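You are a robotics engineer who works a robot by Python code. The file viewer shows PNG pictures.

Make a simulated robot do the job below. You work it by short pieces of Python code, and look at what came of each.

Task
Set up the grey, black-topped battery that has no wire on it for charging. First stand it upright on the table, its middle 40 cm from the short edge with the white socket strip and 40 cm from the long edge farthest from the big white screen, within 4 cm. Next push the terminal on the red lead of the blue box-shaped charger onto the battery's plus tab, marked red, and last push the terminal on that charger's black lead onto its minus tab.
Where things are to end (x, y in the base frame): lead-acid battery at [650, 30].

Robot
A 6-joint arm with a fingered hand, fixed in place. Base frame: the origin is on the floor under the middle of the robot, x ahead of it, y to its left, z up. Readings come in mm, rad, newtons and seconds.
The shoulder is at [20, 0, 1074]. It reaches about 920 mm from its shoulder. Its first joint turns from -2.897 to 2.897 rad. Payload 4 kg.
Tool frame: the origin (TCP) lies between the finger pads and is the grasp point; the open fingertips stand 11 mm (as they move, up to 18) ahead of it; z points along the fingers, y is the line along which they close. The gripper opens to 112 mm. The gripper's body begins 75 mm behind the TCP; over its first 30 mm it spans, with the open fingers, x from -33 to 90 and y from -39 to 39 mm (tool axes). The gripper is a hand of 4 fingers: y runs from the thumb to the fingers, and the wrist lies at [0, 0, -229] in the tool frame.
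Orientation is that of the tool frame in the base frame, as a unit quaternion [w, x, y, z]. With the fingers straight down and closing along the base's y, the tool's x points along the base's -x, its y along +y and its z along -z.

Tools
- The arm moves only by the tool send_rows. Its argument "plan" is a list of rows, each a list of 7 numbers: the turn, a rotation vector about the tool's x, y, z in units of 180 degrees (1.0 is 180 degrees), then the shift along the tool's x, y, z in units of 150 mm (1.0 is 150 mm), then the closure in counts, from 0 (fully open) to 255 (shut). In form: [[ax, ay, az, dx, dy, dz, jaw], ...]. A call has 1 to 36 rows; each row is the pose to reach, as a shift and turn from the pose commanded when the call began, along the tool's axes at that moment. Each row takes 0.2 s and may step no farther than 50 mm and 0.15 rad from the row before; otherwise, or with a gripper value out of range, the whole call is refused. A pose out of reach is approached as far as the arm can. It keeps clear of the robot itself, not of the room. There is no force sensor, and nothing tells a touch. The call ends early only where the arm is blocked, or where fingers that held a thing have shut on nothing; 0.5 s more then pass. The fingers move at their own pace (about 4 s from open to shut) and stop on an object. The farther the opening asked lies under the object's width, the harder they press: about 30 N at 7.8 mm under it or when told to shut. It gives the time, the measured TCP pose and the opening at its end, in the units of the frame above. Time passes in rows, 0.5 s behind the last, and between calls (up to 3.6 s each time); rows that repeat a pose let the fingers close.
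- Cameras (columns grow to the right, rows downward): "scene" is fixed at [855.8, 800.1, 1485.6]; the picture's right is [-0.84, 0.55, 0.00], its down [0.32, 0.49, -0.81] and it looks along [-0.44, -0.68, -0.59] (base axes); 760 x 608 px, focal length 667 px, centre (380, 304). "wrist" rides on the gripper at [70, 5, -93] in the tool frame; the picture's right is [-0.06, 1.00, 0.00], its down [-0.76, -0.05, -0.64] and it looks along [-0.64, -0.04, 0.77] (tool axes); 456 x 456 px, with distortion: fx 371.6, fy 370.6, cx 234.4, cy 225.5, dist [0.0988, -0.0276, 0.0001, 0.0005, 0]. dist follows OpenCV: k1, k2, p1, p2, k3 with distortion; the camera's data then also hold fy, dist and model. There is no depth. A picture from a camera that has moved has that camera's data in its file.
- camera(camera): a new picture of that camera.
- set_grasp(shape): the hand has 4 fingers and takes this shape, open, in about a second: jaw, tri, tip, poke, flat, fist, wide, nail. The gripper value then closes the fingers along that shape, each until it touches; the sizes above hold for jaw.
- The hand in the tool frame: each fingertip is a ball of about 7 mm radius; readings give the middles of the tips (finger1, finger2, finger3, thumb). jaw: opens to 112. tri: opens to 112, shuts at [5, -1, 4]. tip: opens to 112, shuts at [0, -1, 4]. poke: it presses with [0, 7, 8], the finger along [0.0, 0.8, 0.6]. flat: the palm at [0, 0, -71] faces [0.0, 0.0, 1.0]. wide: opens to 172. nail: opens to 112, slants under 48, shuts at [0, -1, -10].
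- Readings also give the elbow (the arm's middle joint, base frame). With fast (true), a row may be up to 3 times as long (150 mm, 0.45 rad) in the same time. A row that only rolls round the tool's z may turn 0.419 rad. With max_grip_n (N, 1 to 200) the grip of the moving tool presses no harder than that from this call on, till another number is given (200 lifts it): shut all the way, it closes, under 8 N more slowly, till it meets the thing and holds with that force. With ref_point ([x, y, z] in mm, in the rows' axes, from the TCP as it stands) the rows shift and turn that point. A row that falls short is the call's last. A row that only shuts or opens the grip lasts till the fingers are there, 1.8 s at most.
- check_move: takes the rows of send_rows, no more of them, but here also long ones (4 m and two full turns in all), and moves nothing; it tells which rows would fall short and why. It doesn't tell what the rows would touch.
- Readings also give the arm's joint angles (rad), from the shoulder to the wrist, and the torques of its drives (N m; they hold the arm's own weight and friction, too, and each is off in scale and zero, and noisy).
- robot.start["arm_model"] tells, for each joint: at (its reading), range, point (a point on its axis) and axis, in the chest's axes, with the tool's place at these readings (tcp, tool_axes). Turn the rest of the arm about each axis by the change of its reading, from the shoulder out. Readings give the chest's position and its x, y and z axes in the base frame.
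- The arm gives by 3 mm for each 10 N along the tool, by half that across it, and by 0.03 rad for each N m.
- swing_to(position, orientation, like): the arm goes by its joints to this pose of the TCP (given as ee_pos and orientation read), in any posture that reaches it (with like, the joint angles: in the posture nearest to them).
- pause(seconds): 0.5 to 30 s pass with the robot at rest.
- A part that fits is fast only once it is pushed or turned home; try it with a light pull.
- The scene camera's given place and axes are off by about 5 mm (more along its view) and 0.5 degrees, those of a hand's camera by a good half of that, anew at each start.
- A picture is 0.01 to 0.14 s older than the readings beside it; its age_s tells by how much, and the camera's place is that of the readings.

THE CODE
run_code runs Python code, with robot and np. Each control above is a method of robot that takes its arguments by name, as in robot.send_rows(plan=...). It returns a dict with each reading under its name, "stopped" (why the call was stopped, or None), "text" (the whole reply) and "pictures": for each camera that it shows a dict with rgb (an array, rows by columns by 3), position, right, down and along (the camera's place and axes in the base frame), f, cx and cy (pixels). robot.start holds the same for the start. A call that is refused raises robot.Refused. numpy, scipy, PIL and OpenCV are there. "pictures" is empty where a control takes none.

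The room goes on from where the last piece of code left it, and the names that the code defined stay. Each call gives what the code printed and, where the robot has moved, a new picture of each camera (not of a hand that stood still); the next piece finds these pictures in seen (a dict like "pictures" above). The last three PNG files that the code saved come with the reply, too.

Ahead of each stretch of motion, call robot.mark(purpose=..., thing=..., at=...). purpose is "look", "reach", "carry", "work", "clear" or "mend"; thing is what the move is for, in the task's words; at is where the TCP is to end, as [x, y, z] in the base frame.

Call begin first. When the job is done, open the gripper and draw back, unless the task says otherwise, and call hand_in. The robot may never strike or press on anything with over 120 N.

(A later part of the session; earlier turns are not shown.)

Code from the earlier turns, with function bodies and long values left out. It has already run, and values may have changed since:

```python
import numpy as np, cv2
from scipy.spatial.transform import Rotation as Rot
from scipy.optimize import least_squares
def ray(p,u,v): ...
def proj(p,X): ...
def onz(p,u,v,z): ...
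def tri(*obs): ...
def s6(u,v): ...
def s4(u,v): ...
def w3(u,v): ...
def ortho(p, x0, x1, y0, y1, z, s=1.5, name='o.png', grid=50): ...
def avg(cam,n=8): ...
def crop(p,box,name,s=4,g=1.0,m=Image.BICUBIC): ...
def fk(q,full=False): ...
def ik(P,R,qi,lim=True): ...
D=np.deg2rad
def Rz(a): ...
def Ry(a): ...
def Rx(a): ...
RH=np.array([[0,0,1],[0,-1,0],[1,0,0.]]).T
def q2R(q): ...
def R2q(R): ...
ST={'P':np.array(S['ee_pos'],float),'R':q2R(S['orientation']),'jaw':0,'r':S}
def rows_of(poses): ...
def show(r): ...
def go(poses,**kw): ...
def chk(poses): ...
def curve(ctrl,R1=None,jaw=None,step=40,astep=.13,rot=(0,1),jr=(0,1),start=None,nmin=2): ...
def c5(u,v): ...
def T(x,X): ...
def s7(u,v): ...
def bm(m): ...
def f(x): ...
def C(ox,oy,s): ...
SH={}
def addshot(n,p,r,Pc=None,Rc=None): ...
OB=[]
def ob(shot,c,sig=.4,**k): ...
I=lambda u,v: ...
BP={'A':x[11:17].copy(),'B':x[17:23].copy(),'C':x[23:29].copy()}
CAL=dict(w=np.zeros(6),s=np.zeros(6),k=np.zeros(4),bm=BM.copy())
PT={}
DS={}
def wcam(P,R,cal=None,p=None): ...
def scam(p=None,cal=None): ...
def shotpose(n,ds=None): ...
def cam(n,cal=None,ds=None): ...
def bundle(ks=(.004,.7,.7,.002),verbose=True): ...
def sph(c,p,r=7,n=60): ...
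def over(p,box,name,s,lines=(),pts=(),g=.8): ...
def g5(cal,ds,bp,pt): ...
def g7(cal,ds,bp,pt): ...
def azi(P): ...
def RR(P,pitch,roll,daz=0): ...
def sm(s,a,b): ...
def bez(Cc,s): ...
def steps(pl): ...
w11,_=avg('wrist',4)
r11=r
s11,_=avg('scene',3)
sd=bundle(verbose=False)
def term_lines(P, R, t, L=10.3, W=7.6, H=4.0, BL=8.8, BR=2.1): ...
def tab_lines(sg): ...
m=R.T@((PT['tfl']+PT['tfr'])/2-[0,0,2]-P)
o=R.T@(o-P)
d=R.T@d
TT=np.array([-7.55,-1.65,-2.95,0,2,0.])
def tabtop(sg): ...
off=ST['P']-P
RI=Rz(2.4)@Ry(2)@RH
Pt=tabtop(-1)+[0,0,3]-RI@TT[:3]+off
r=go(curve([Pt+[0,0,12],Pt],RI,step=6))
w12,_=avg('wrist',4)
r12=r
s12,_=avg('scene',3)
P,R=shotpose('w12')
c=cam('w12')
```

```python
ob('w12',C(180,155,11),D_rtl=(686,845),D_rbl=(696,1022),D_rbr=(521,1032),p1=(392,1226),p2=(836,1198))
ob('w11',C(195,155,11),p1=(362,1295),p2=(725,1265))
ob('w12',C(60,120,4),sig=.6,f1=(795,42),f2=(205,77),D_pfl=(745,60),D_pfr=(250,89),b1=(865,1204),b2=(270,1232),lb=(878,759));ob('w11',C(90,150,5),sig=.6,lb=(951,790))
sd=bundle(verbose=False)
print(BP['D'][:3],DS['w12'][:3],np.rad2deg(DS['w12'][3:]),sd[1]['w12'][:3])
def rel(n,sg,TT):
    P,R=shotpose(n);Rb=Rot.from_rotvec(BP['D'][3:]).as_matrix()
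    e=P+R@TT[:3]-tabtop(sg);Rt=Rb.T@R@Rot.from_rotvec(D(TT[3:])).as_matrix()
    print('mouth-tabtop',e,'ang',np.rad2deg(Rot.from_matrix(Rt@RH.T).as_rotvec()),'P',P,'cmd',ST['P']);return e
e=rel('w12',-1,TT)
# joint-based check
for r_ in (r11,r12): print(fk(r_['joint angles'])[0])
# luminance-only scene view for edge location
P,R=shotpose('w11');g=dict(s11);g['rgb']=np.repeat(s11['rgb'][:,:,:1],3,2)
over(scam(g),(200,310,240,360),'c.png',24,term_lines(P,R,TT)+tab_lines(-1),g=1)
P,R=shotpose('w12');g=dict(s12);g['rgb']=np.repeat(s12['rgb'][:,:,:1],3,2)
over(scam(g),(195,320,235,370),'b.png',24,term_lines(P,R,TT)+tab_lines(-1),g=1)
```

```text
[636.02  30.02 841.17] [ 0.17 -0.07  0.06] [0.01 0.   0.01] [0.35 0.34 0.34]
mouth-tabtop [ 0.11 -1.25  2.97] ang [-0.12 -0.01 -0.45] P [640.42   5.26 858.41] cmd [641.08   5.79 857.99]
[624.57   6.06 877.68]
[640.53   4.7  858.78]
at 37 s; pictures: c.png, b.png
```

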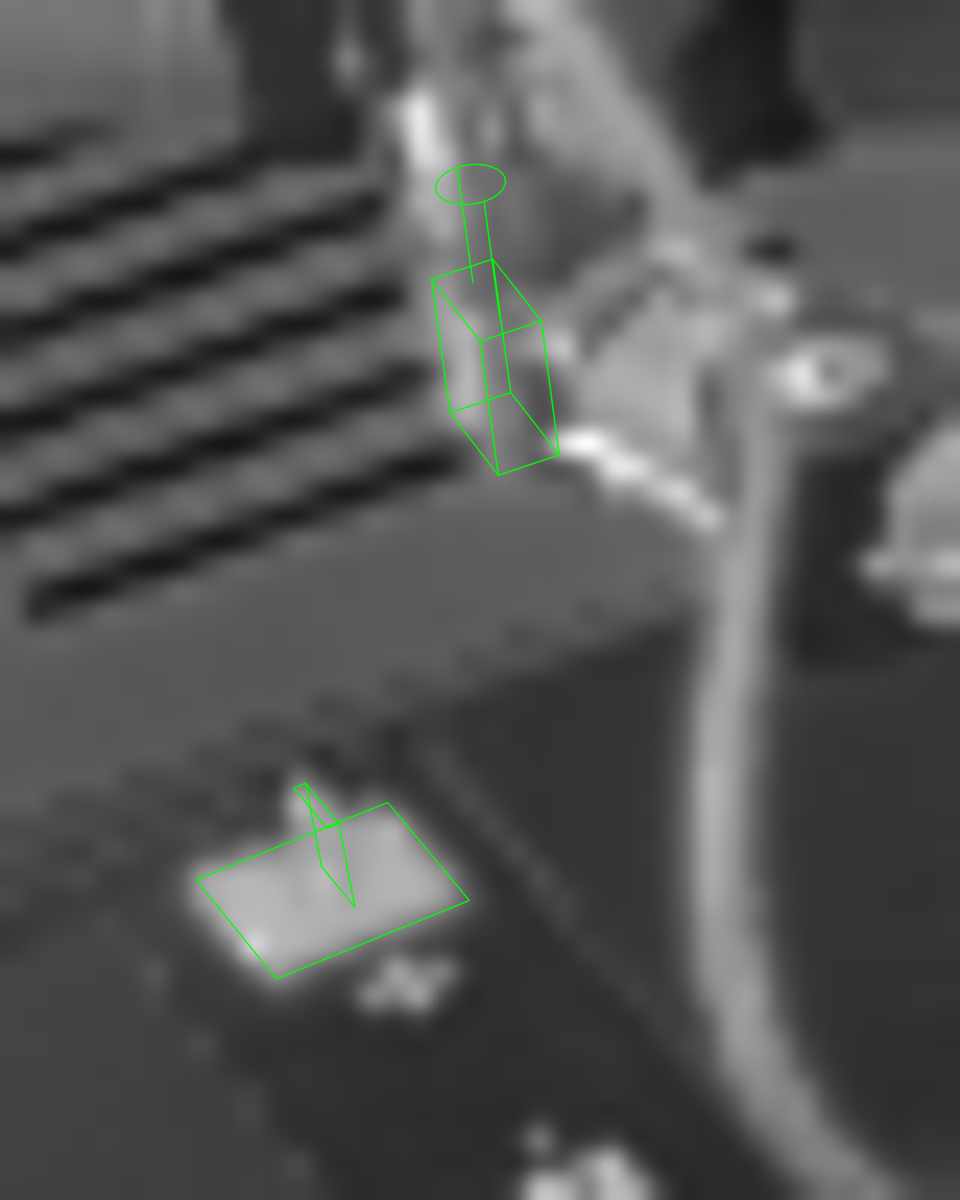

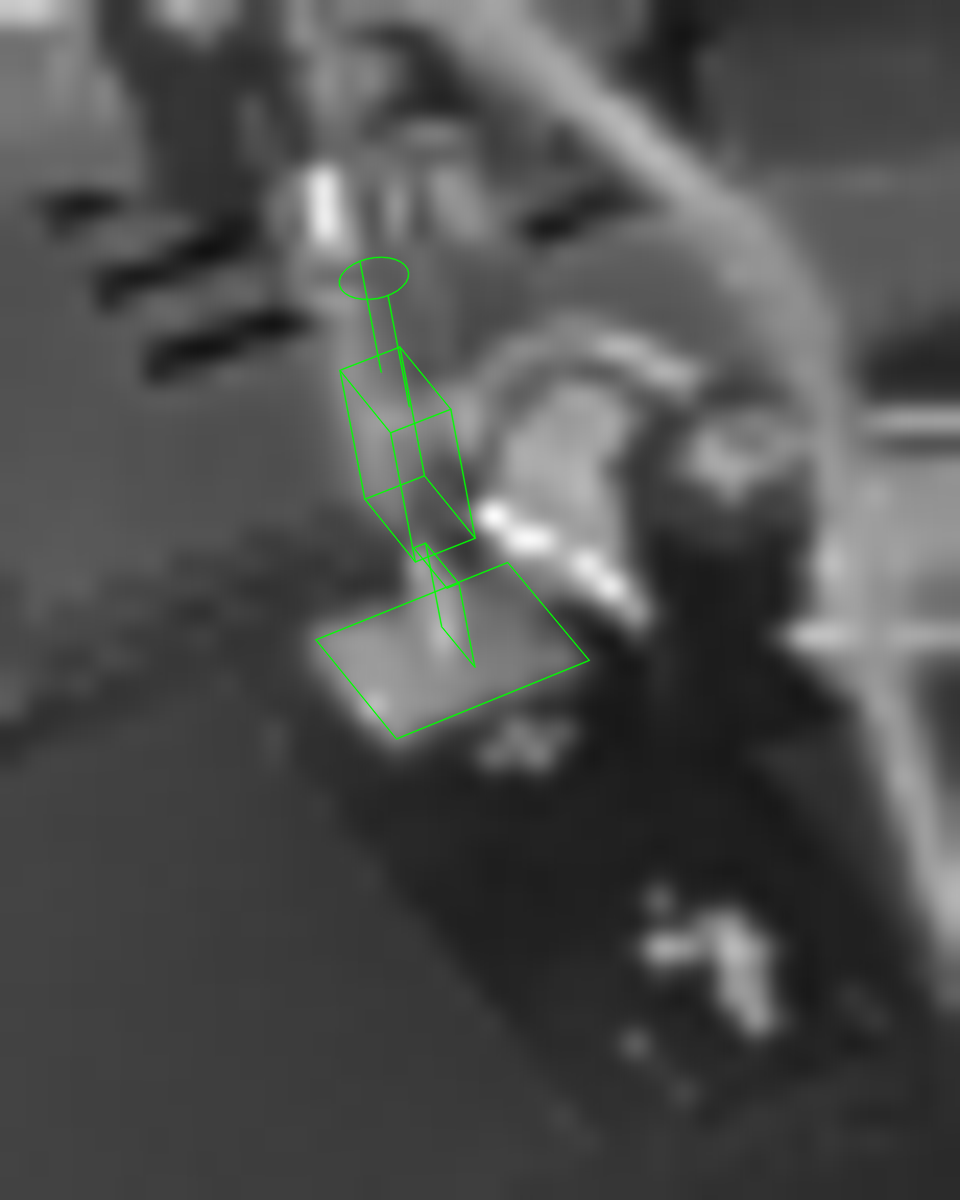

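```python
robot.mark(purpose='work',thing='terminal on the red lead, onto the plus tab',at=[641,7,848])
P0=ST['P'].copy()
r=go([(P0+[-.1,1.1,-1],RI,255),(P0+[-.1,1.2,-2.4],RI,255)])
def look(n,sg,box=(180,155,290,285),sbox=(195,320,235,370)):
    w,_=avg('wrist',3);s,_=avg('scene',2)
    addshot(n,w,ST['r'],ST['P']-off,ST['R'])
    P,R=shotpose(n);c=cam(n)
    over(c,box,'b.png',11,term_lines(P,R,TT)+tab_lines(sg),g=.7)
    over(scam(s),sbox,'c.png',20,term_lines(P,R,TT)+tab_lines(sg));print('fk',fk(ST['r']['joint angles'])[0])
    return w,s
off=P0-shotpose('w12')[0]
w13,s13=look('w13',-1)
```

```text
t 37.5 stop None pos [642.9, 6.8, 855.4] cmd [640.98   6.99 855.59] rot err deg [-0.04 -0.22 -0.05] w 0.9
 tips [[18.5, 73.1, -0.3], [0.2, 7.5, -8.7], [-19.6, 73.2, 0.7], [-0.6, -11.1, -10.9]]
 q [-0.031, 1.237, 0.0, 1.981, 0.19, -1.614, 1.759] tau [-0.25, -22.12, -0.81, -1.44, 0.17, -0.8, -0.01]
w13 [641.82   8.85 855.79] [642.9, 6.8, 855.4] [640.32   6.46 856.01]
fk [642.12   6.61 856.21]
at 38 s; pictures: scene, wrist, b.png, c.png
```

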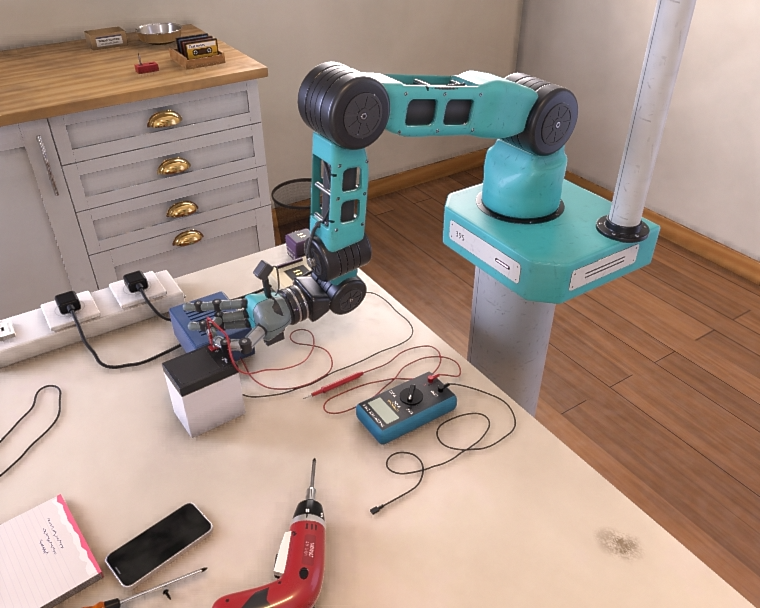

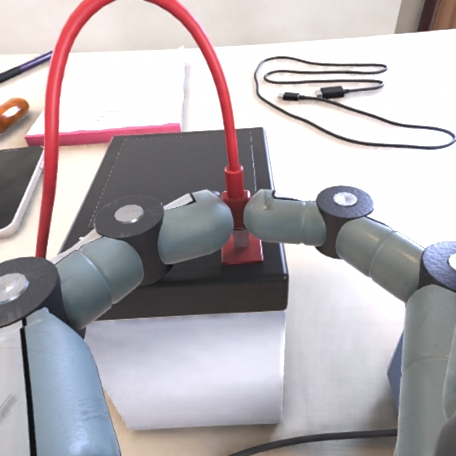

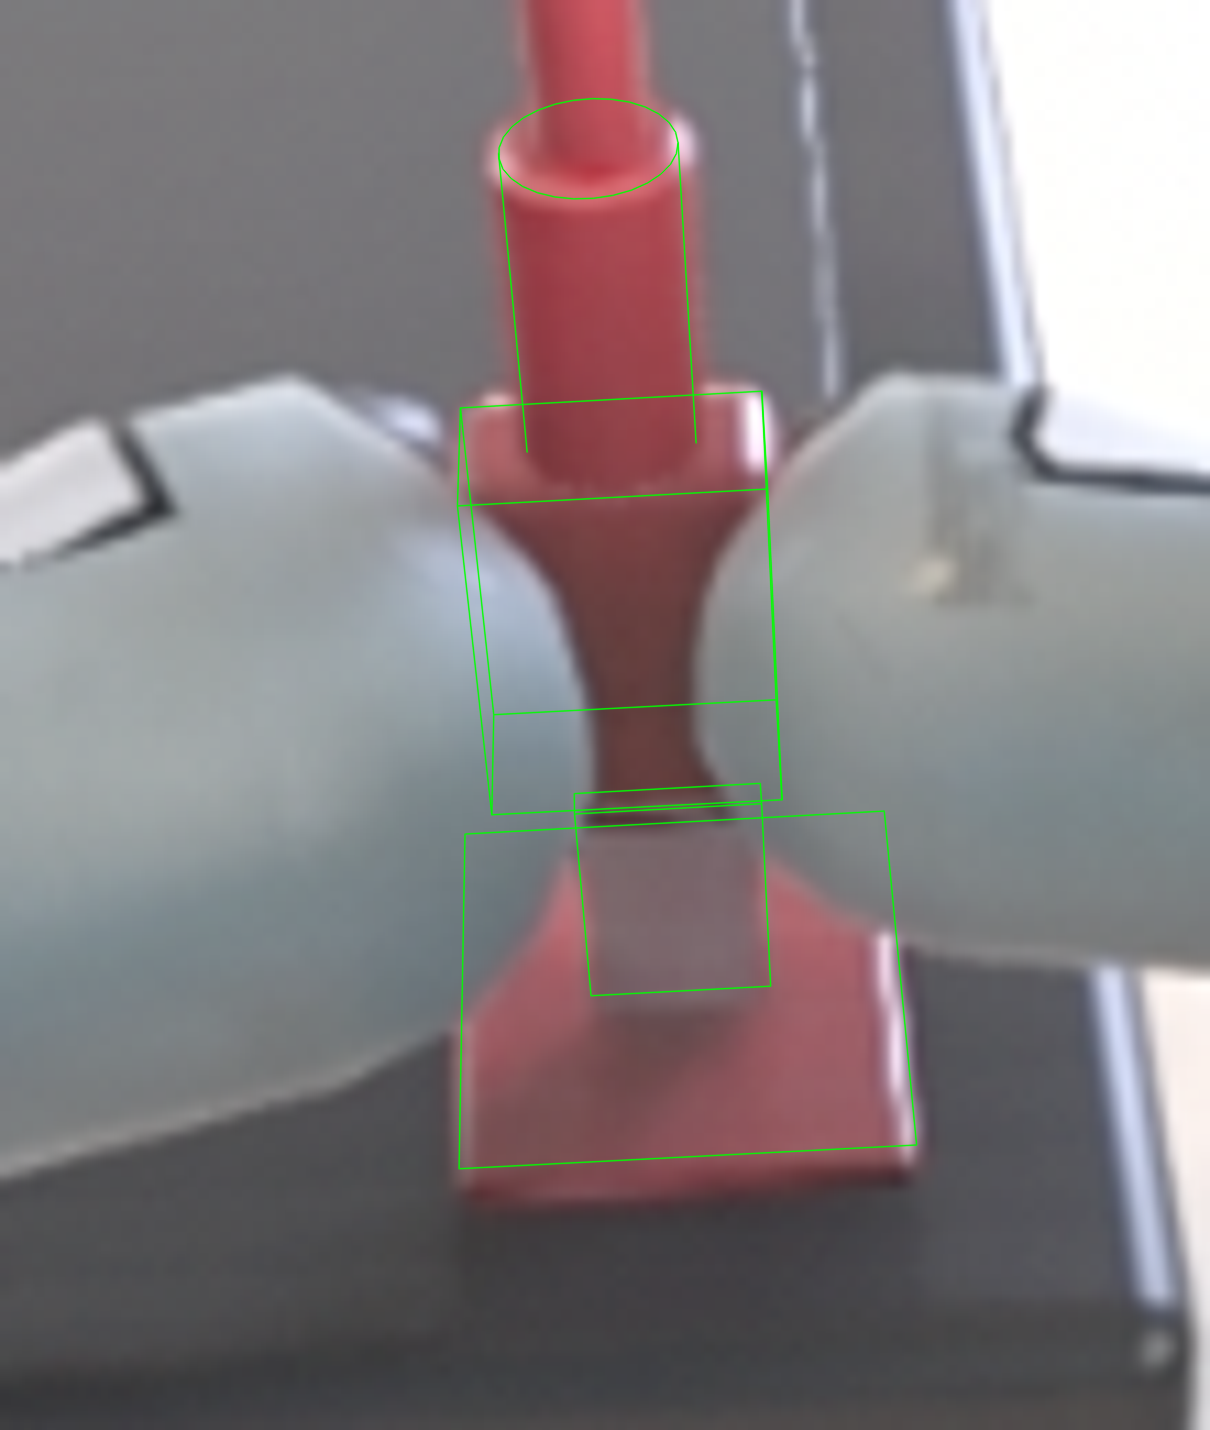

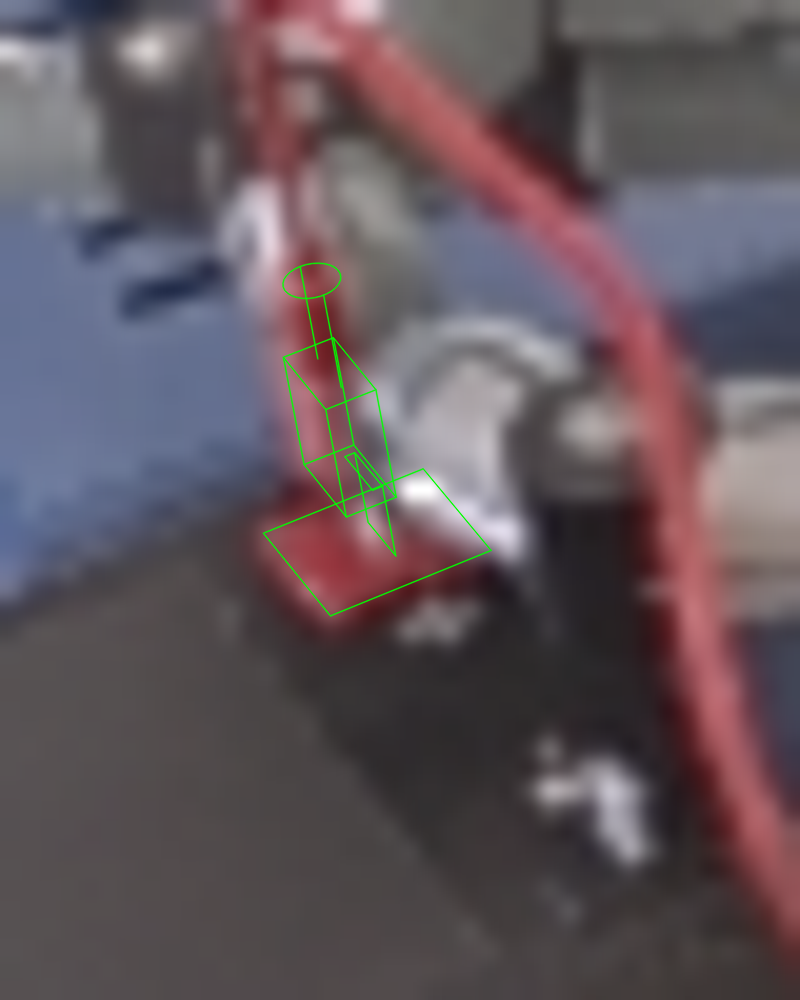

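```python
def gray(p): return (cv2.cvtColor(p['rgb'],cv2.COLOR_RGB2GRAY).astype(np.float32)/255)**.7
def track(n,ref,pts=('f1','f2','b1','b2','lb','p1','p2','usb'),h=7,sr=6,show=True):
    c0=cam(ref);g0=gray(c0);c1=cam(n);g1=gray(c1);X=[];U=[]
    for k in pts:
        Xk=PT[k] if isinstance(k,str) else k
        u0=proj(c0,Xk)[0];u1=proj(c1,Xk)[0];z=6
        a=cv2.resize(cv2.getRectSubPix(g0,(2*h+1,2*h+1),tuple(map(float,u0))),None,fx=z,fy=z,interpolation=cv2.INTER_CUBIC)
        b=cv2.resize(cv2.getRectSubPix(g1,(2*(h+sr)+1,)*2,tuple(map(float,u1))),None,fx=z,fy=z,interpolation=cv2.INTER_CUBIC)
        m=cv2.matchTemplate(b,a,cv2.TM_CCOEFF_NORMED);_,v,_,l=cv2.minMaxLoc(m)
        if v>.85: X.append(Xk);U.append(u1+np.array(l)/z-sr)
    X=np.array(X);U=np.array(U)
    f=lambda d:np.r_[((proj(cam(n,None,{n:d}),X)-U)/.3).ravel(),d/[.8,.8,.8,.003,.003,.003]]
    s=least_squares(f,np.zeros(6),x_scale=[1,1,1,.005,.005,.005],loss='soft_l1');DS[n]=s.x
    if show: print(len(X),'pts, res px',(s.fun[:-6]*.3).round(1),'d',s.x[:3],np.rad2deg(s.x[3:]))
track('w13','w12');e=rel('w13',-1,TT)
```

```text
8 pts, res px [-0.4  0.   0.4 -0.9 -0.3  0.4  0.6 -0.   0.1 -0.1 -0.2 -0.3  0.   0.6
 -0.1 -0. ] d [ 0.38 -0.12  0.34] [ 0.07  0.02 -0.18]
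mouth-tabtop [1.75 0.76 0.64] ang [ 0.   -0.05 -0.54] P [642.06   7.25 856.07] cmd [640.98   6.99 855.59]
at 38 s; pictures: none, as the robot has not moved
```

```python
P0=ST['P'].copy()
r=go([(P0+[-.8,-.3,0],RI,255),(P0+[-1.5,-.6,0],RI,255)])
off=P0-shotpose('w13')[0]
w14,s14=look('w14',-1);track('w14','w12');e=rel('w14',-1,TT)
```

```text
t 38.0 stop None pos [640.1, 6.6, 856.2] cmd [639.48   6.39 855.59] rot err deg [-0.12  0.1  -0.13] w 0.9
 tips [[18.5, 73.1, -0.3], [0.2, 7.5, -8.7], [-19.6, 73.2, 0.7], [-0.6, -11.1, -10.9]]
 q [-0.03, 1.237, 0.0, 1.986, 0.19, -1.62, 1.759] tau [-0.11, -22.23, -1.18, -1.27, 0.23, -0.91, 0.09]
w14 [639.47   7.31 856.05] [640.1, 6.6, 856.2] [640.56   6.65 856.07]
fk [640.62   6.2  856.34]
8 pts, res px [-0.2  0.2  0.6 -1.8  0.1 -0.2  0.   0.2  0.1 -0.1 -0.4 -0.2  0.   0.5
 -0.  -0. ] d [ 0.63  0.18 -0.07] [-0.06 -0.02 -0.09]
mouth-tabtop [0.36 0.52 0.61] ang [-0.14  0.02 -0.49] P [640.68   7.03 856.04] cmd [639.48   6.39 855.59]
at 38 s; pictures: scene, wrist, b.png, c.png
```

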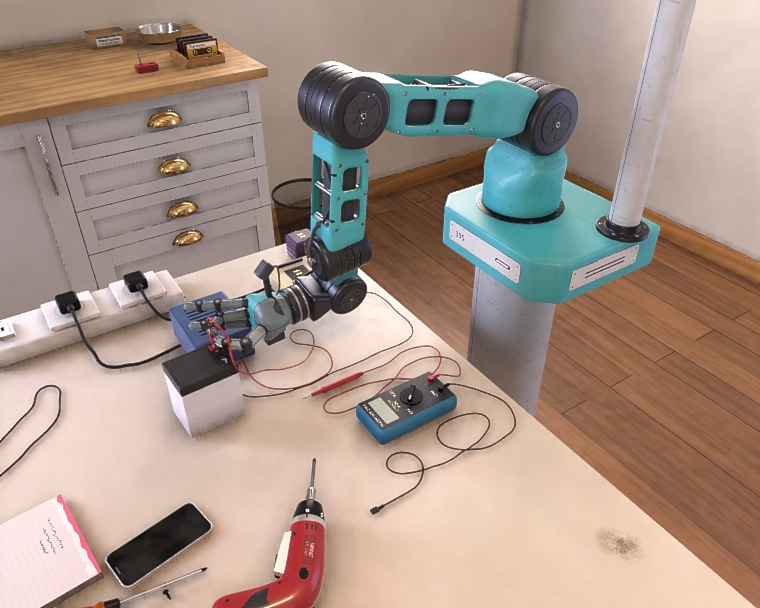

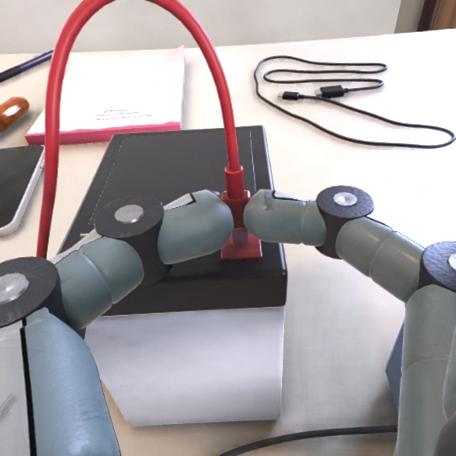

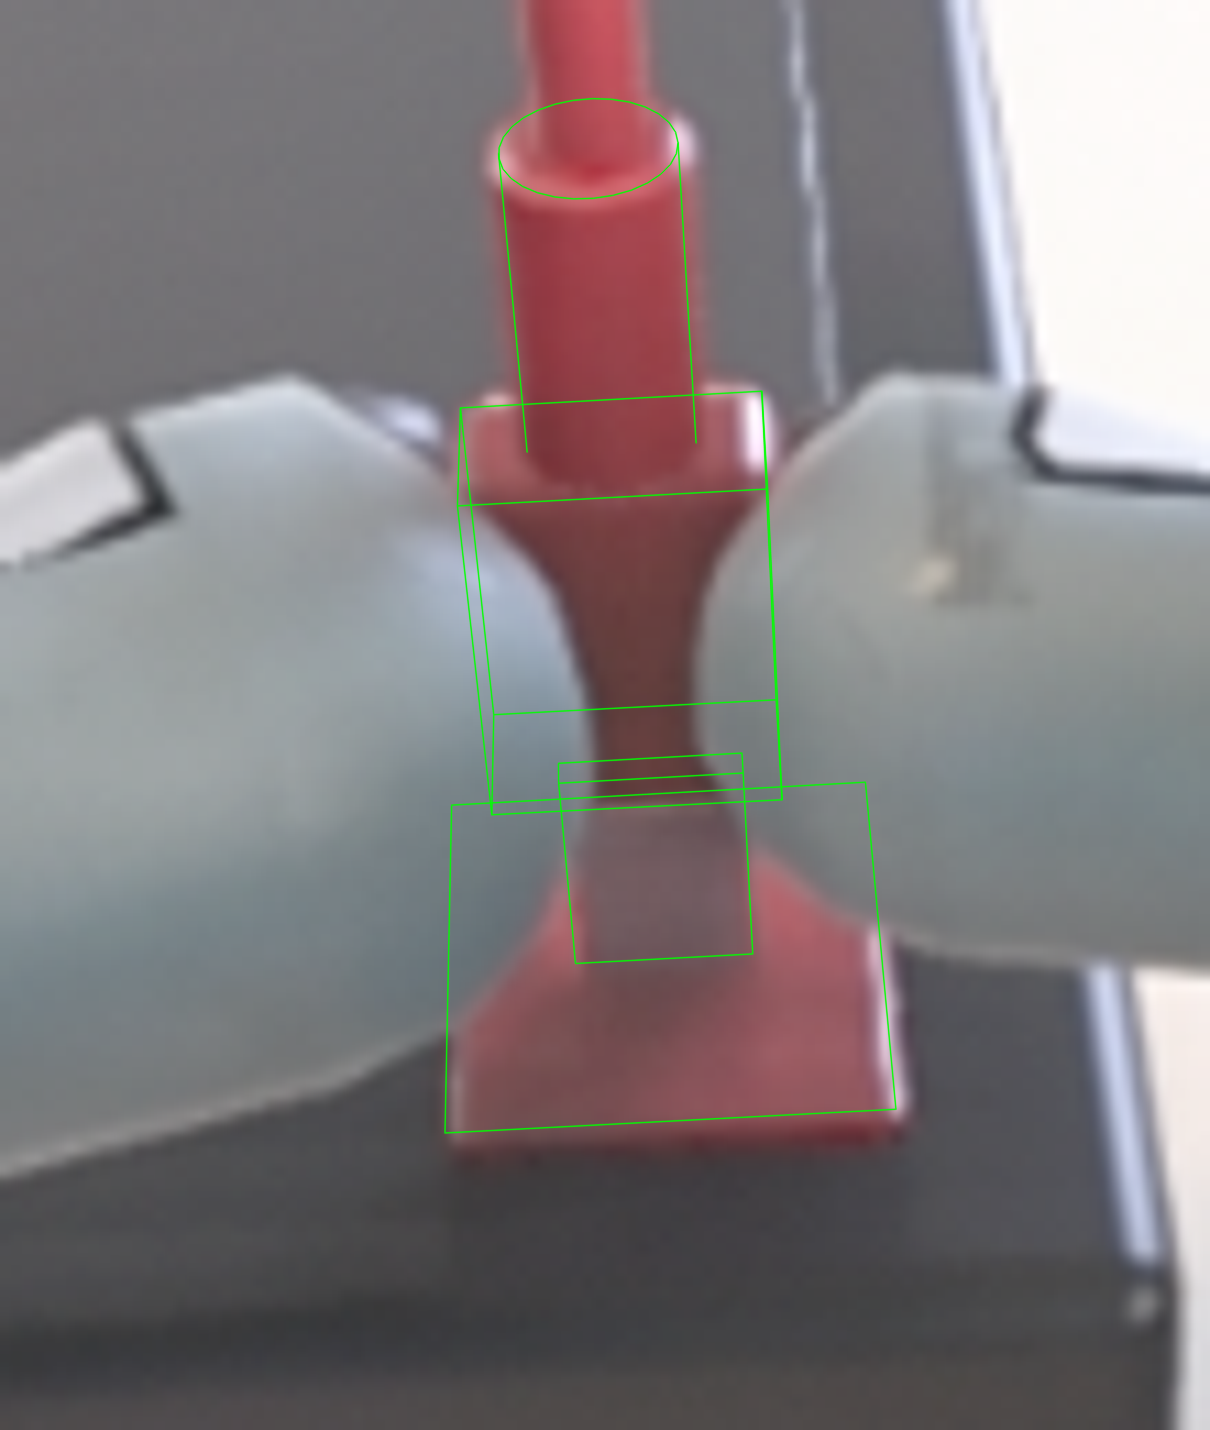

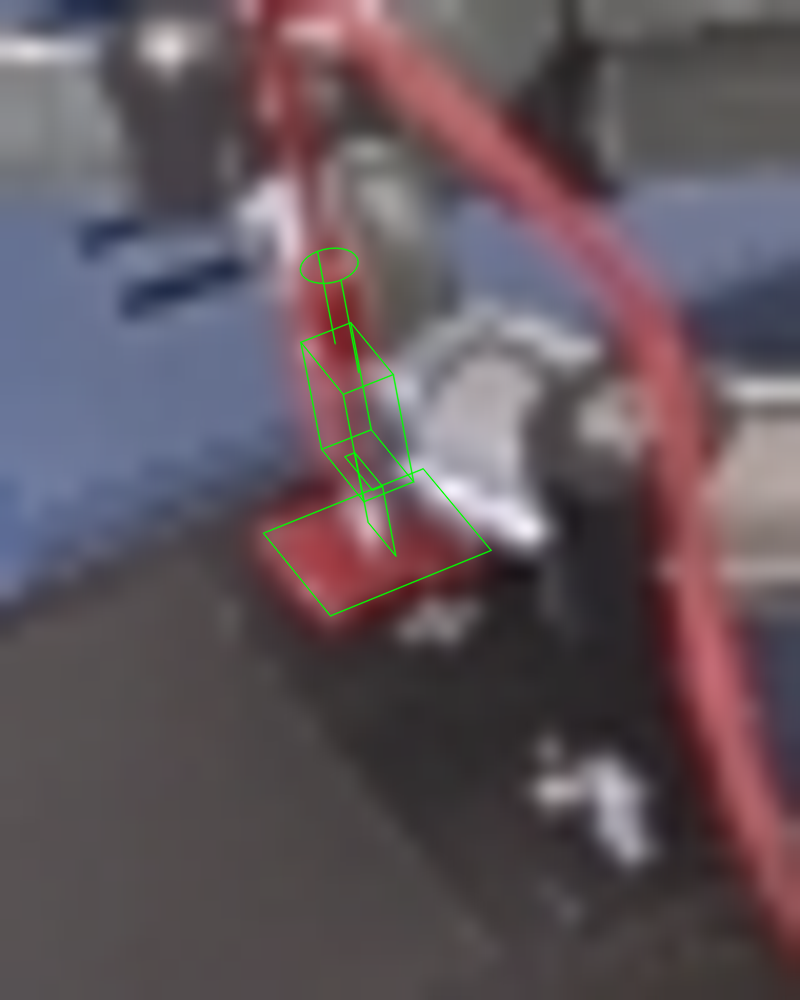

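```python
P0=ST['P'].copy();off=P0-shotpose('w14')[0]
r=go([(P0+[-.35,-.45,-.3],RI,255),(P0+[-.35,-.45,-1.2],RI,255),(P0+[-.35,-.45,-2.4],RI,255),(P0+[-.35,-.45,-3.6],RI,255)])
w15,s15=look('w15',-1);track('w15','w14',sr=9);e=rel('w15',-1,TT)
```

```text
t 38.9 stop None pos [639.8, 6.0, 856.3] cmd [639.13   5.94 851.99] rot err deg [-0.04 -0.22 -0.21] w 0.9
 tips [[18.5, 73.1, -0.3], [0.2, 7.5, -8.7], [-19.6, 73.2, 0.7], [-0.6, -11.1, -10.9]]
 q [-0.028, 1.241, 0.0, 1.988, 0.192, -1.628, 1.761] tau [-0.22, -19.64, -1.03, 0.11, 0.03, 0.19, 0.03]
w15 [639.85   7.46 855.6 ] [639.8, 6.0, 856.3] [640.33   6.58 852.44]
fk [639.19   5.14 855.2 ]
7 pts, res px [-0.1 -0.   0.6 -0.9  0.8 -0.  -0.2 -0.  -0.  -0.  -0.1  0.2 -0.1  0. ] d [-0.68 -0.32  0.68] [ 0.07 -0.09 -0.16]
mouth-tabtop [-0.98 -0.12  0.03] ang [ 0.01 -0.22 -0.55] P [639.31   6.36 855.47] cmd [639.13   5.94 851.99]
at 39 s; pictures: scene, wrist, b.png, c.png
```

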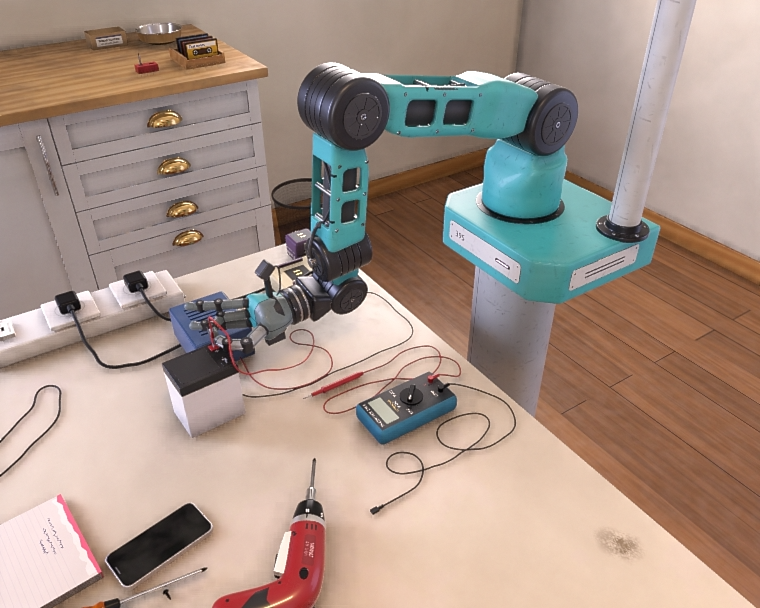

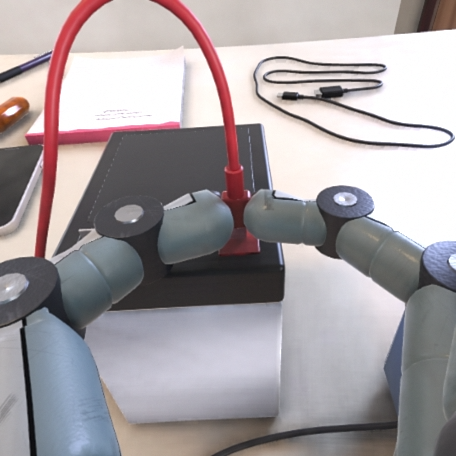

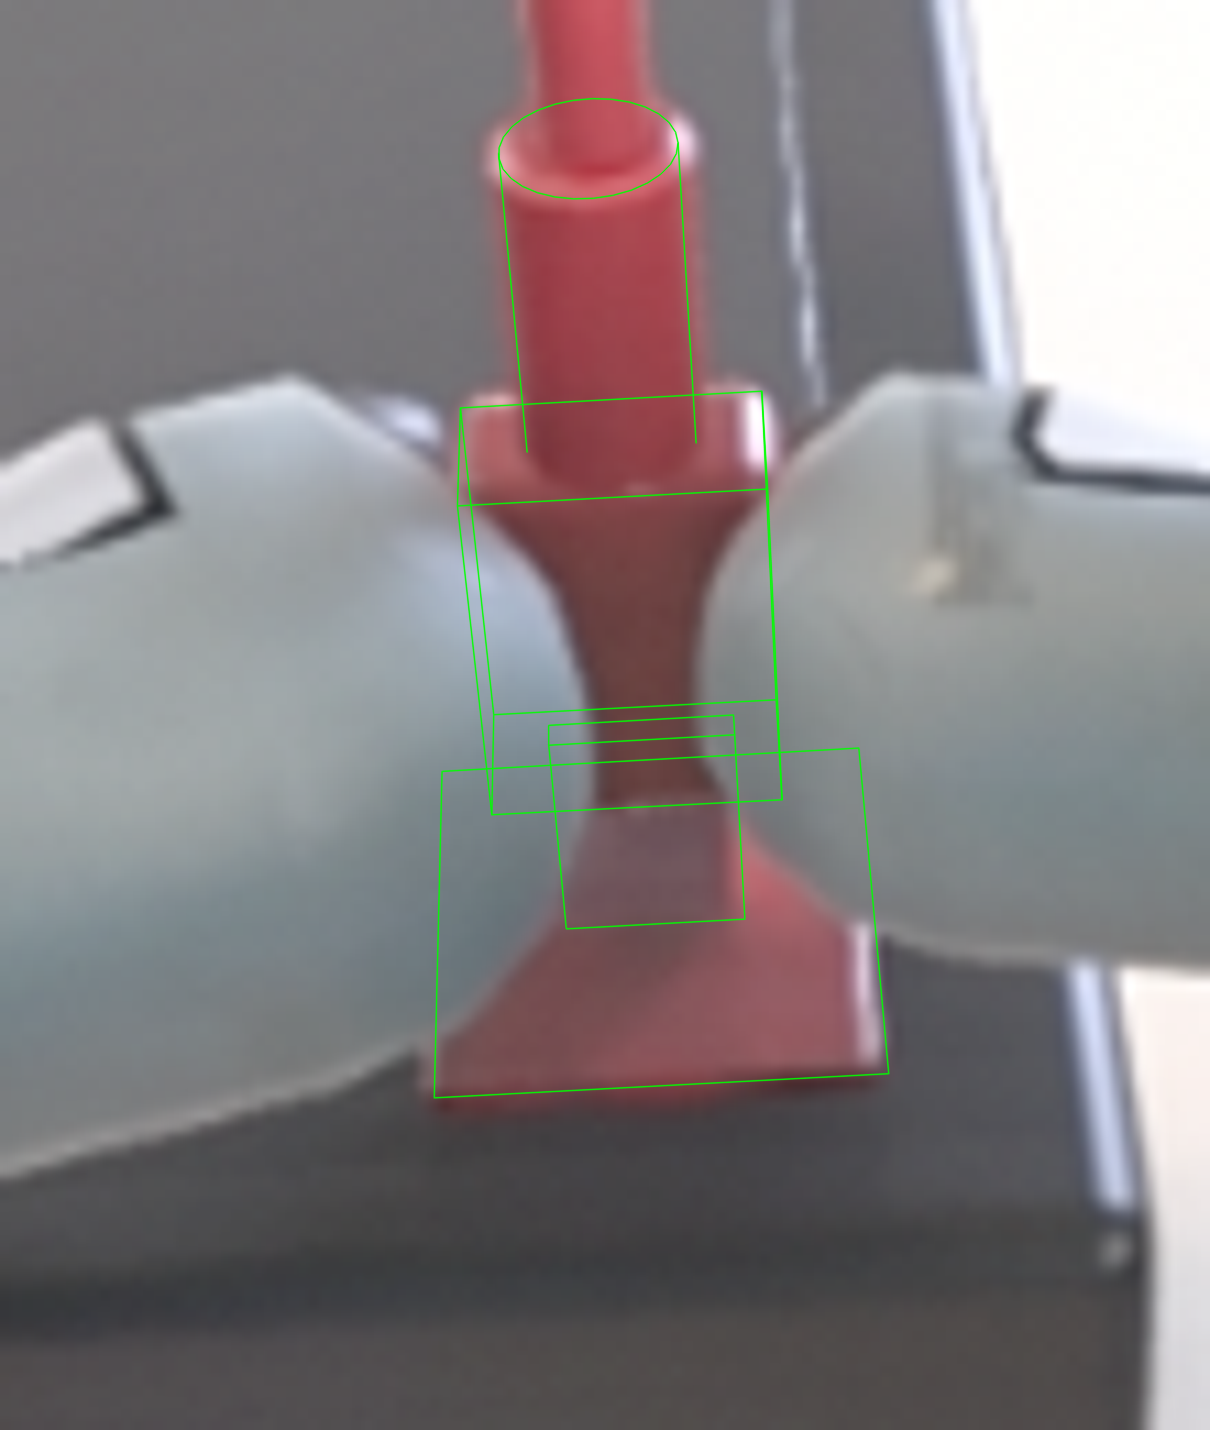

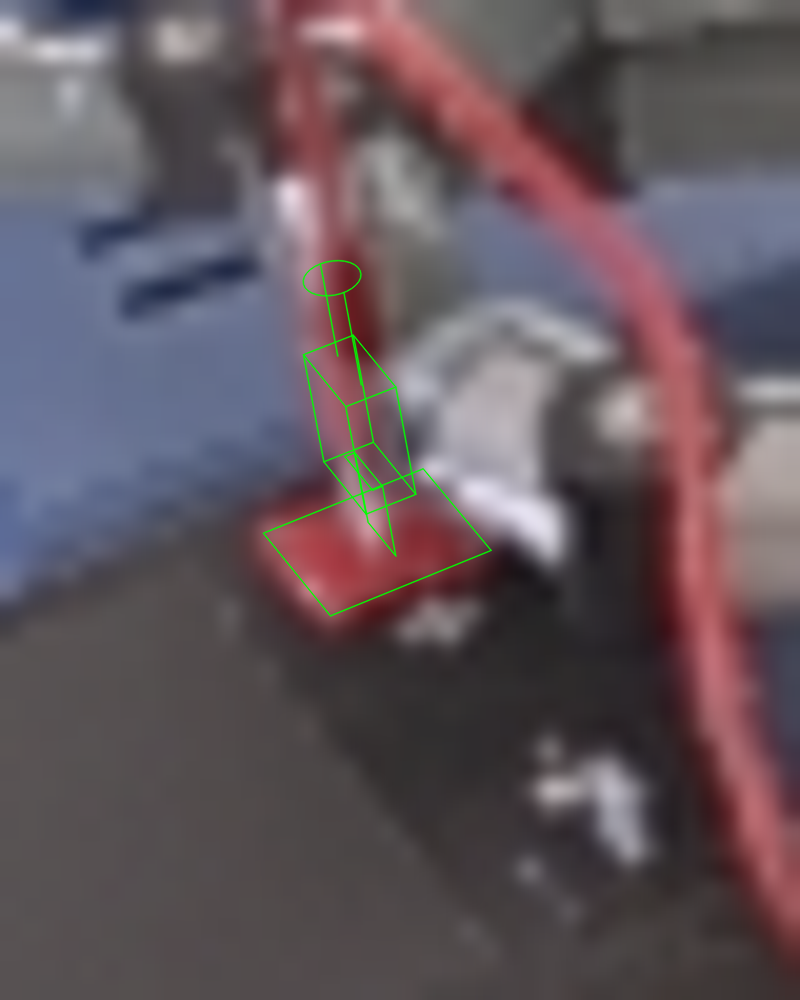

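```python
P0=ST['P'].copy()
r=go([(P0+[.2,0,1.5],RI,255),(P0+[.7,.05,1.6],RI,255),(P0+[1.15,.1,1.4],RI,255)])
off=np.array([0,-.4,-1.5])
w16,s16=look('w16',-1);track('w16','w14',sr=9);e=rel('w16',-1,TT)
```

```text
t 39.6 stop None pos [639.8, 6.0, 856.4] cmd [640.28   6.04 853.39] rot err deg [-0.12 -0.06  0.03] w 0.9
 tips [[18.5, 73.1, -0.3], [0.2, 7.5, -8.7], [-19.6, 73.2, 0.7], [-0.6, -11.1, -10.9]]
 q [-0.03, 1.241, 0.0, 1.988, 0.192, -1.625, 1.761] tau [0.12, -19.98, -1.1, -0.83, 0.11, -0.27, 0.01]
w16 [639.92   7.45 855.53] [639.8, 6.0, 856.4] [640.28   6.44 854.89]
fk [639.16   6.25 854.53]
7 pts, res px [-0.1  0.1  0.6 -0.8  0.2  0.1 -0.  -0.  -0.1 -0.1 -0.1  0.1 -0.1 -0.1] d [-0.75 -0.3  -0.03] [ 0.04 -0.02 -0.23]
mouth-tabtop [-1.06 -0.16  0.15] ang [-0.04 -0.05 -0.53] P [639.25   6.34 855.58] cmd [640.28   6.04 853.39]
at 40 s; pictures: scene, wrist, b.png, c.png
```

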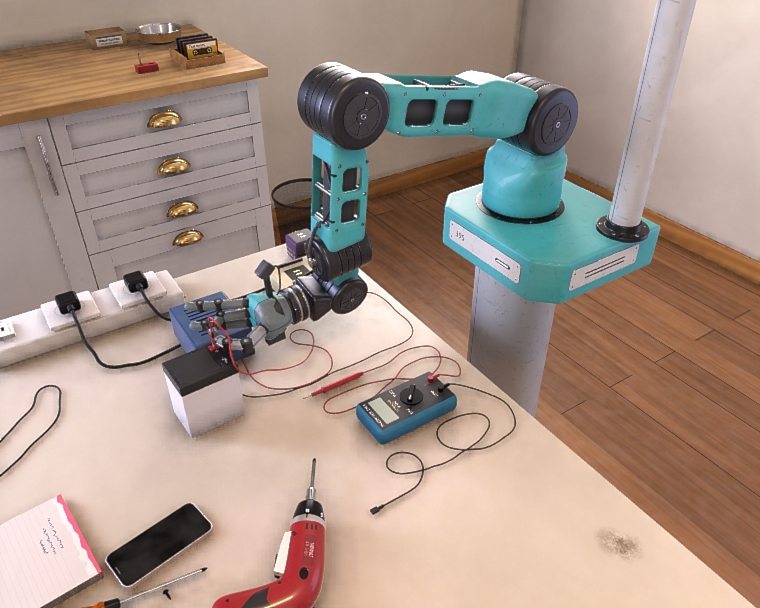

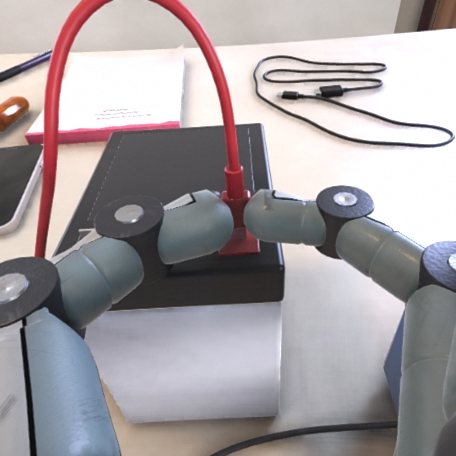

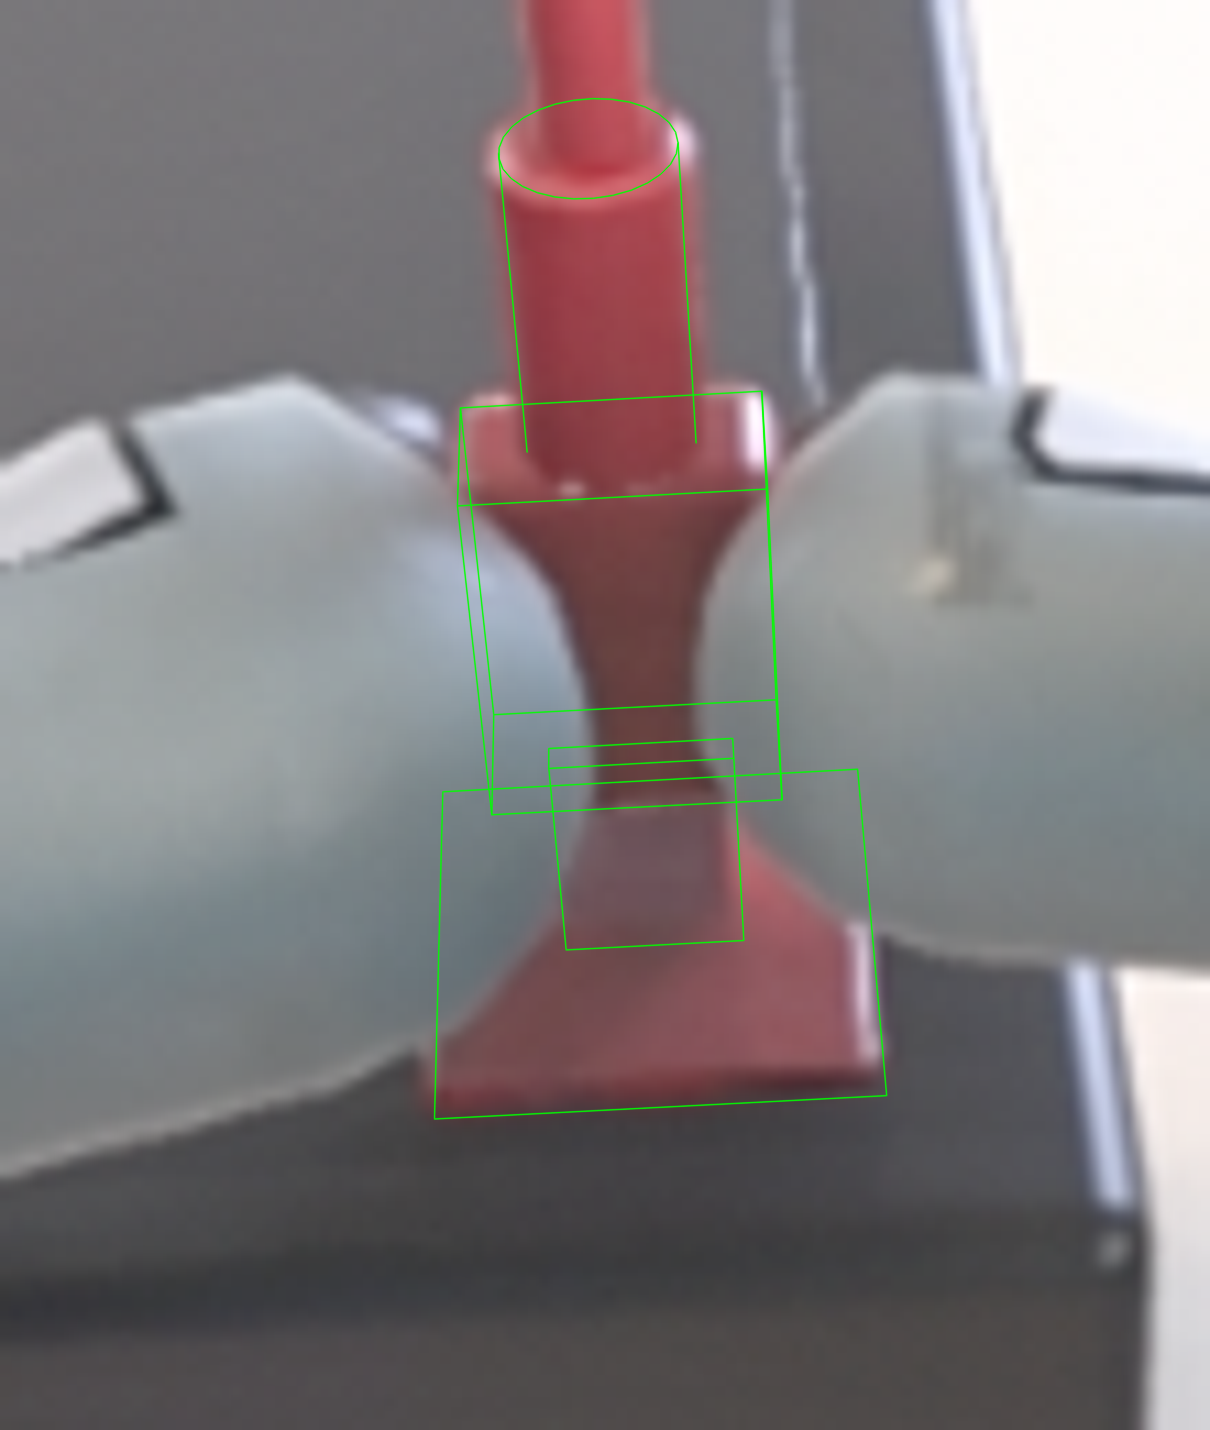

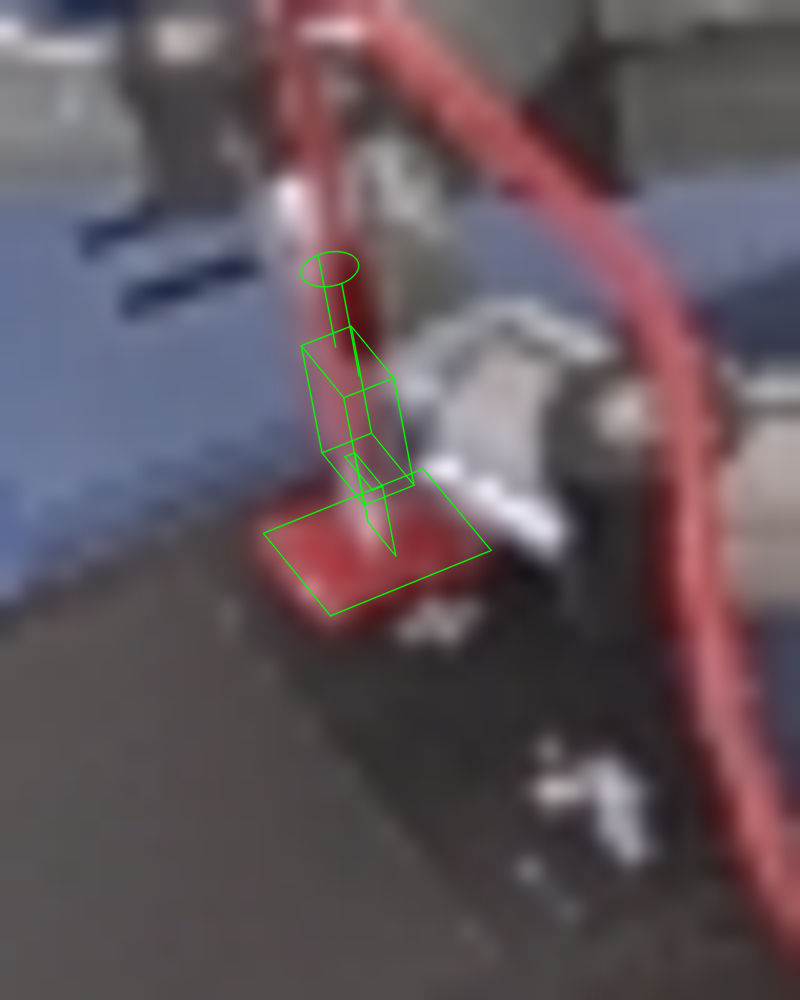

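```python
def look(n,sg,ref,box=(180,155,290,285),sbox=(195,320,235,370),**k):
    w,_=avg('wrist',3);s,_=avg('scene',2)
    addshot(n,w,ST['r'],fk(ST['r']['joint angles'])[0]+[0,.5,0],ST['R'])
    track(n,ref,sr=9,**k);rel(n,sg,TT)
    P,R=shotpose(n);c=cam(n)
    over(c,box,'b.png',9,term_lines(P,R,TT)+tab_lines(sg),g=.7)
    over(scam(s),sbox,'c.png',14,term_lines(P,R,TT)+tab_lines(sg))
    return w,s
P0=ST['P'].copy()
r=go([(P0+[.5,0,.8],RI,255),(P0+[1.0,0,.8],RI,255),(P0+[1.5,0,.7],RI,255)])
w17,s17=look('w17',-1,'w16')
```

```text
t 40.5 stop None pos [641.3, 4.9, 854.2] cmd [641.78   6.04 854.09] rot err deg [-0.04 -0.06 -0.21] w 0.9
 tips [[18.5, 73.1, -0.3], [0.2, 7.5, -8.7], [-19.6, 73.2, 0.7], [-0.6, -11.1, -10.9]]
 q [-0.03, 1.243, 0.0, 1.981, 0.199, -1.62, 1.766] tau [-0.43, -21.54, -1.29, -1.8, 0.16, -0.79, 0.02]
w17 [641.01   6.   853.79] [641.3, 4.9, 854.2] [640.88   6.12 853.94]
8 pts, res px [-0.  -0.   0.  -0.1  0.1 -0.1 -0.2  0.1 -0.1 -0.1  0.3  0.9 -0.1 -0.2
  0.1 -0. ] d [-0.06  0.57  0.42] [ 0.05  0.02 -0.12]
mouth-tabtop [ 0.68 -0.25 -1.04] ang [-0.01  0.02 -0.53] P [641.     6.24 854.39] cmd [641.78   6.04 854.09]
at 40 s; pictures: scene, wrist, b.png, c.png
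```

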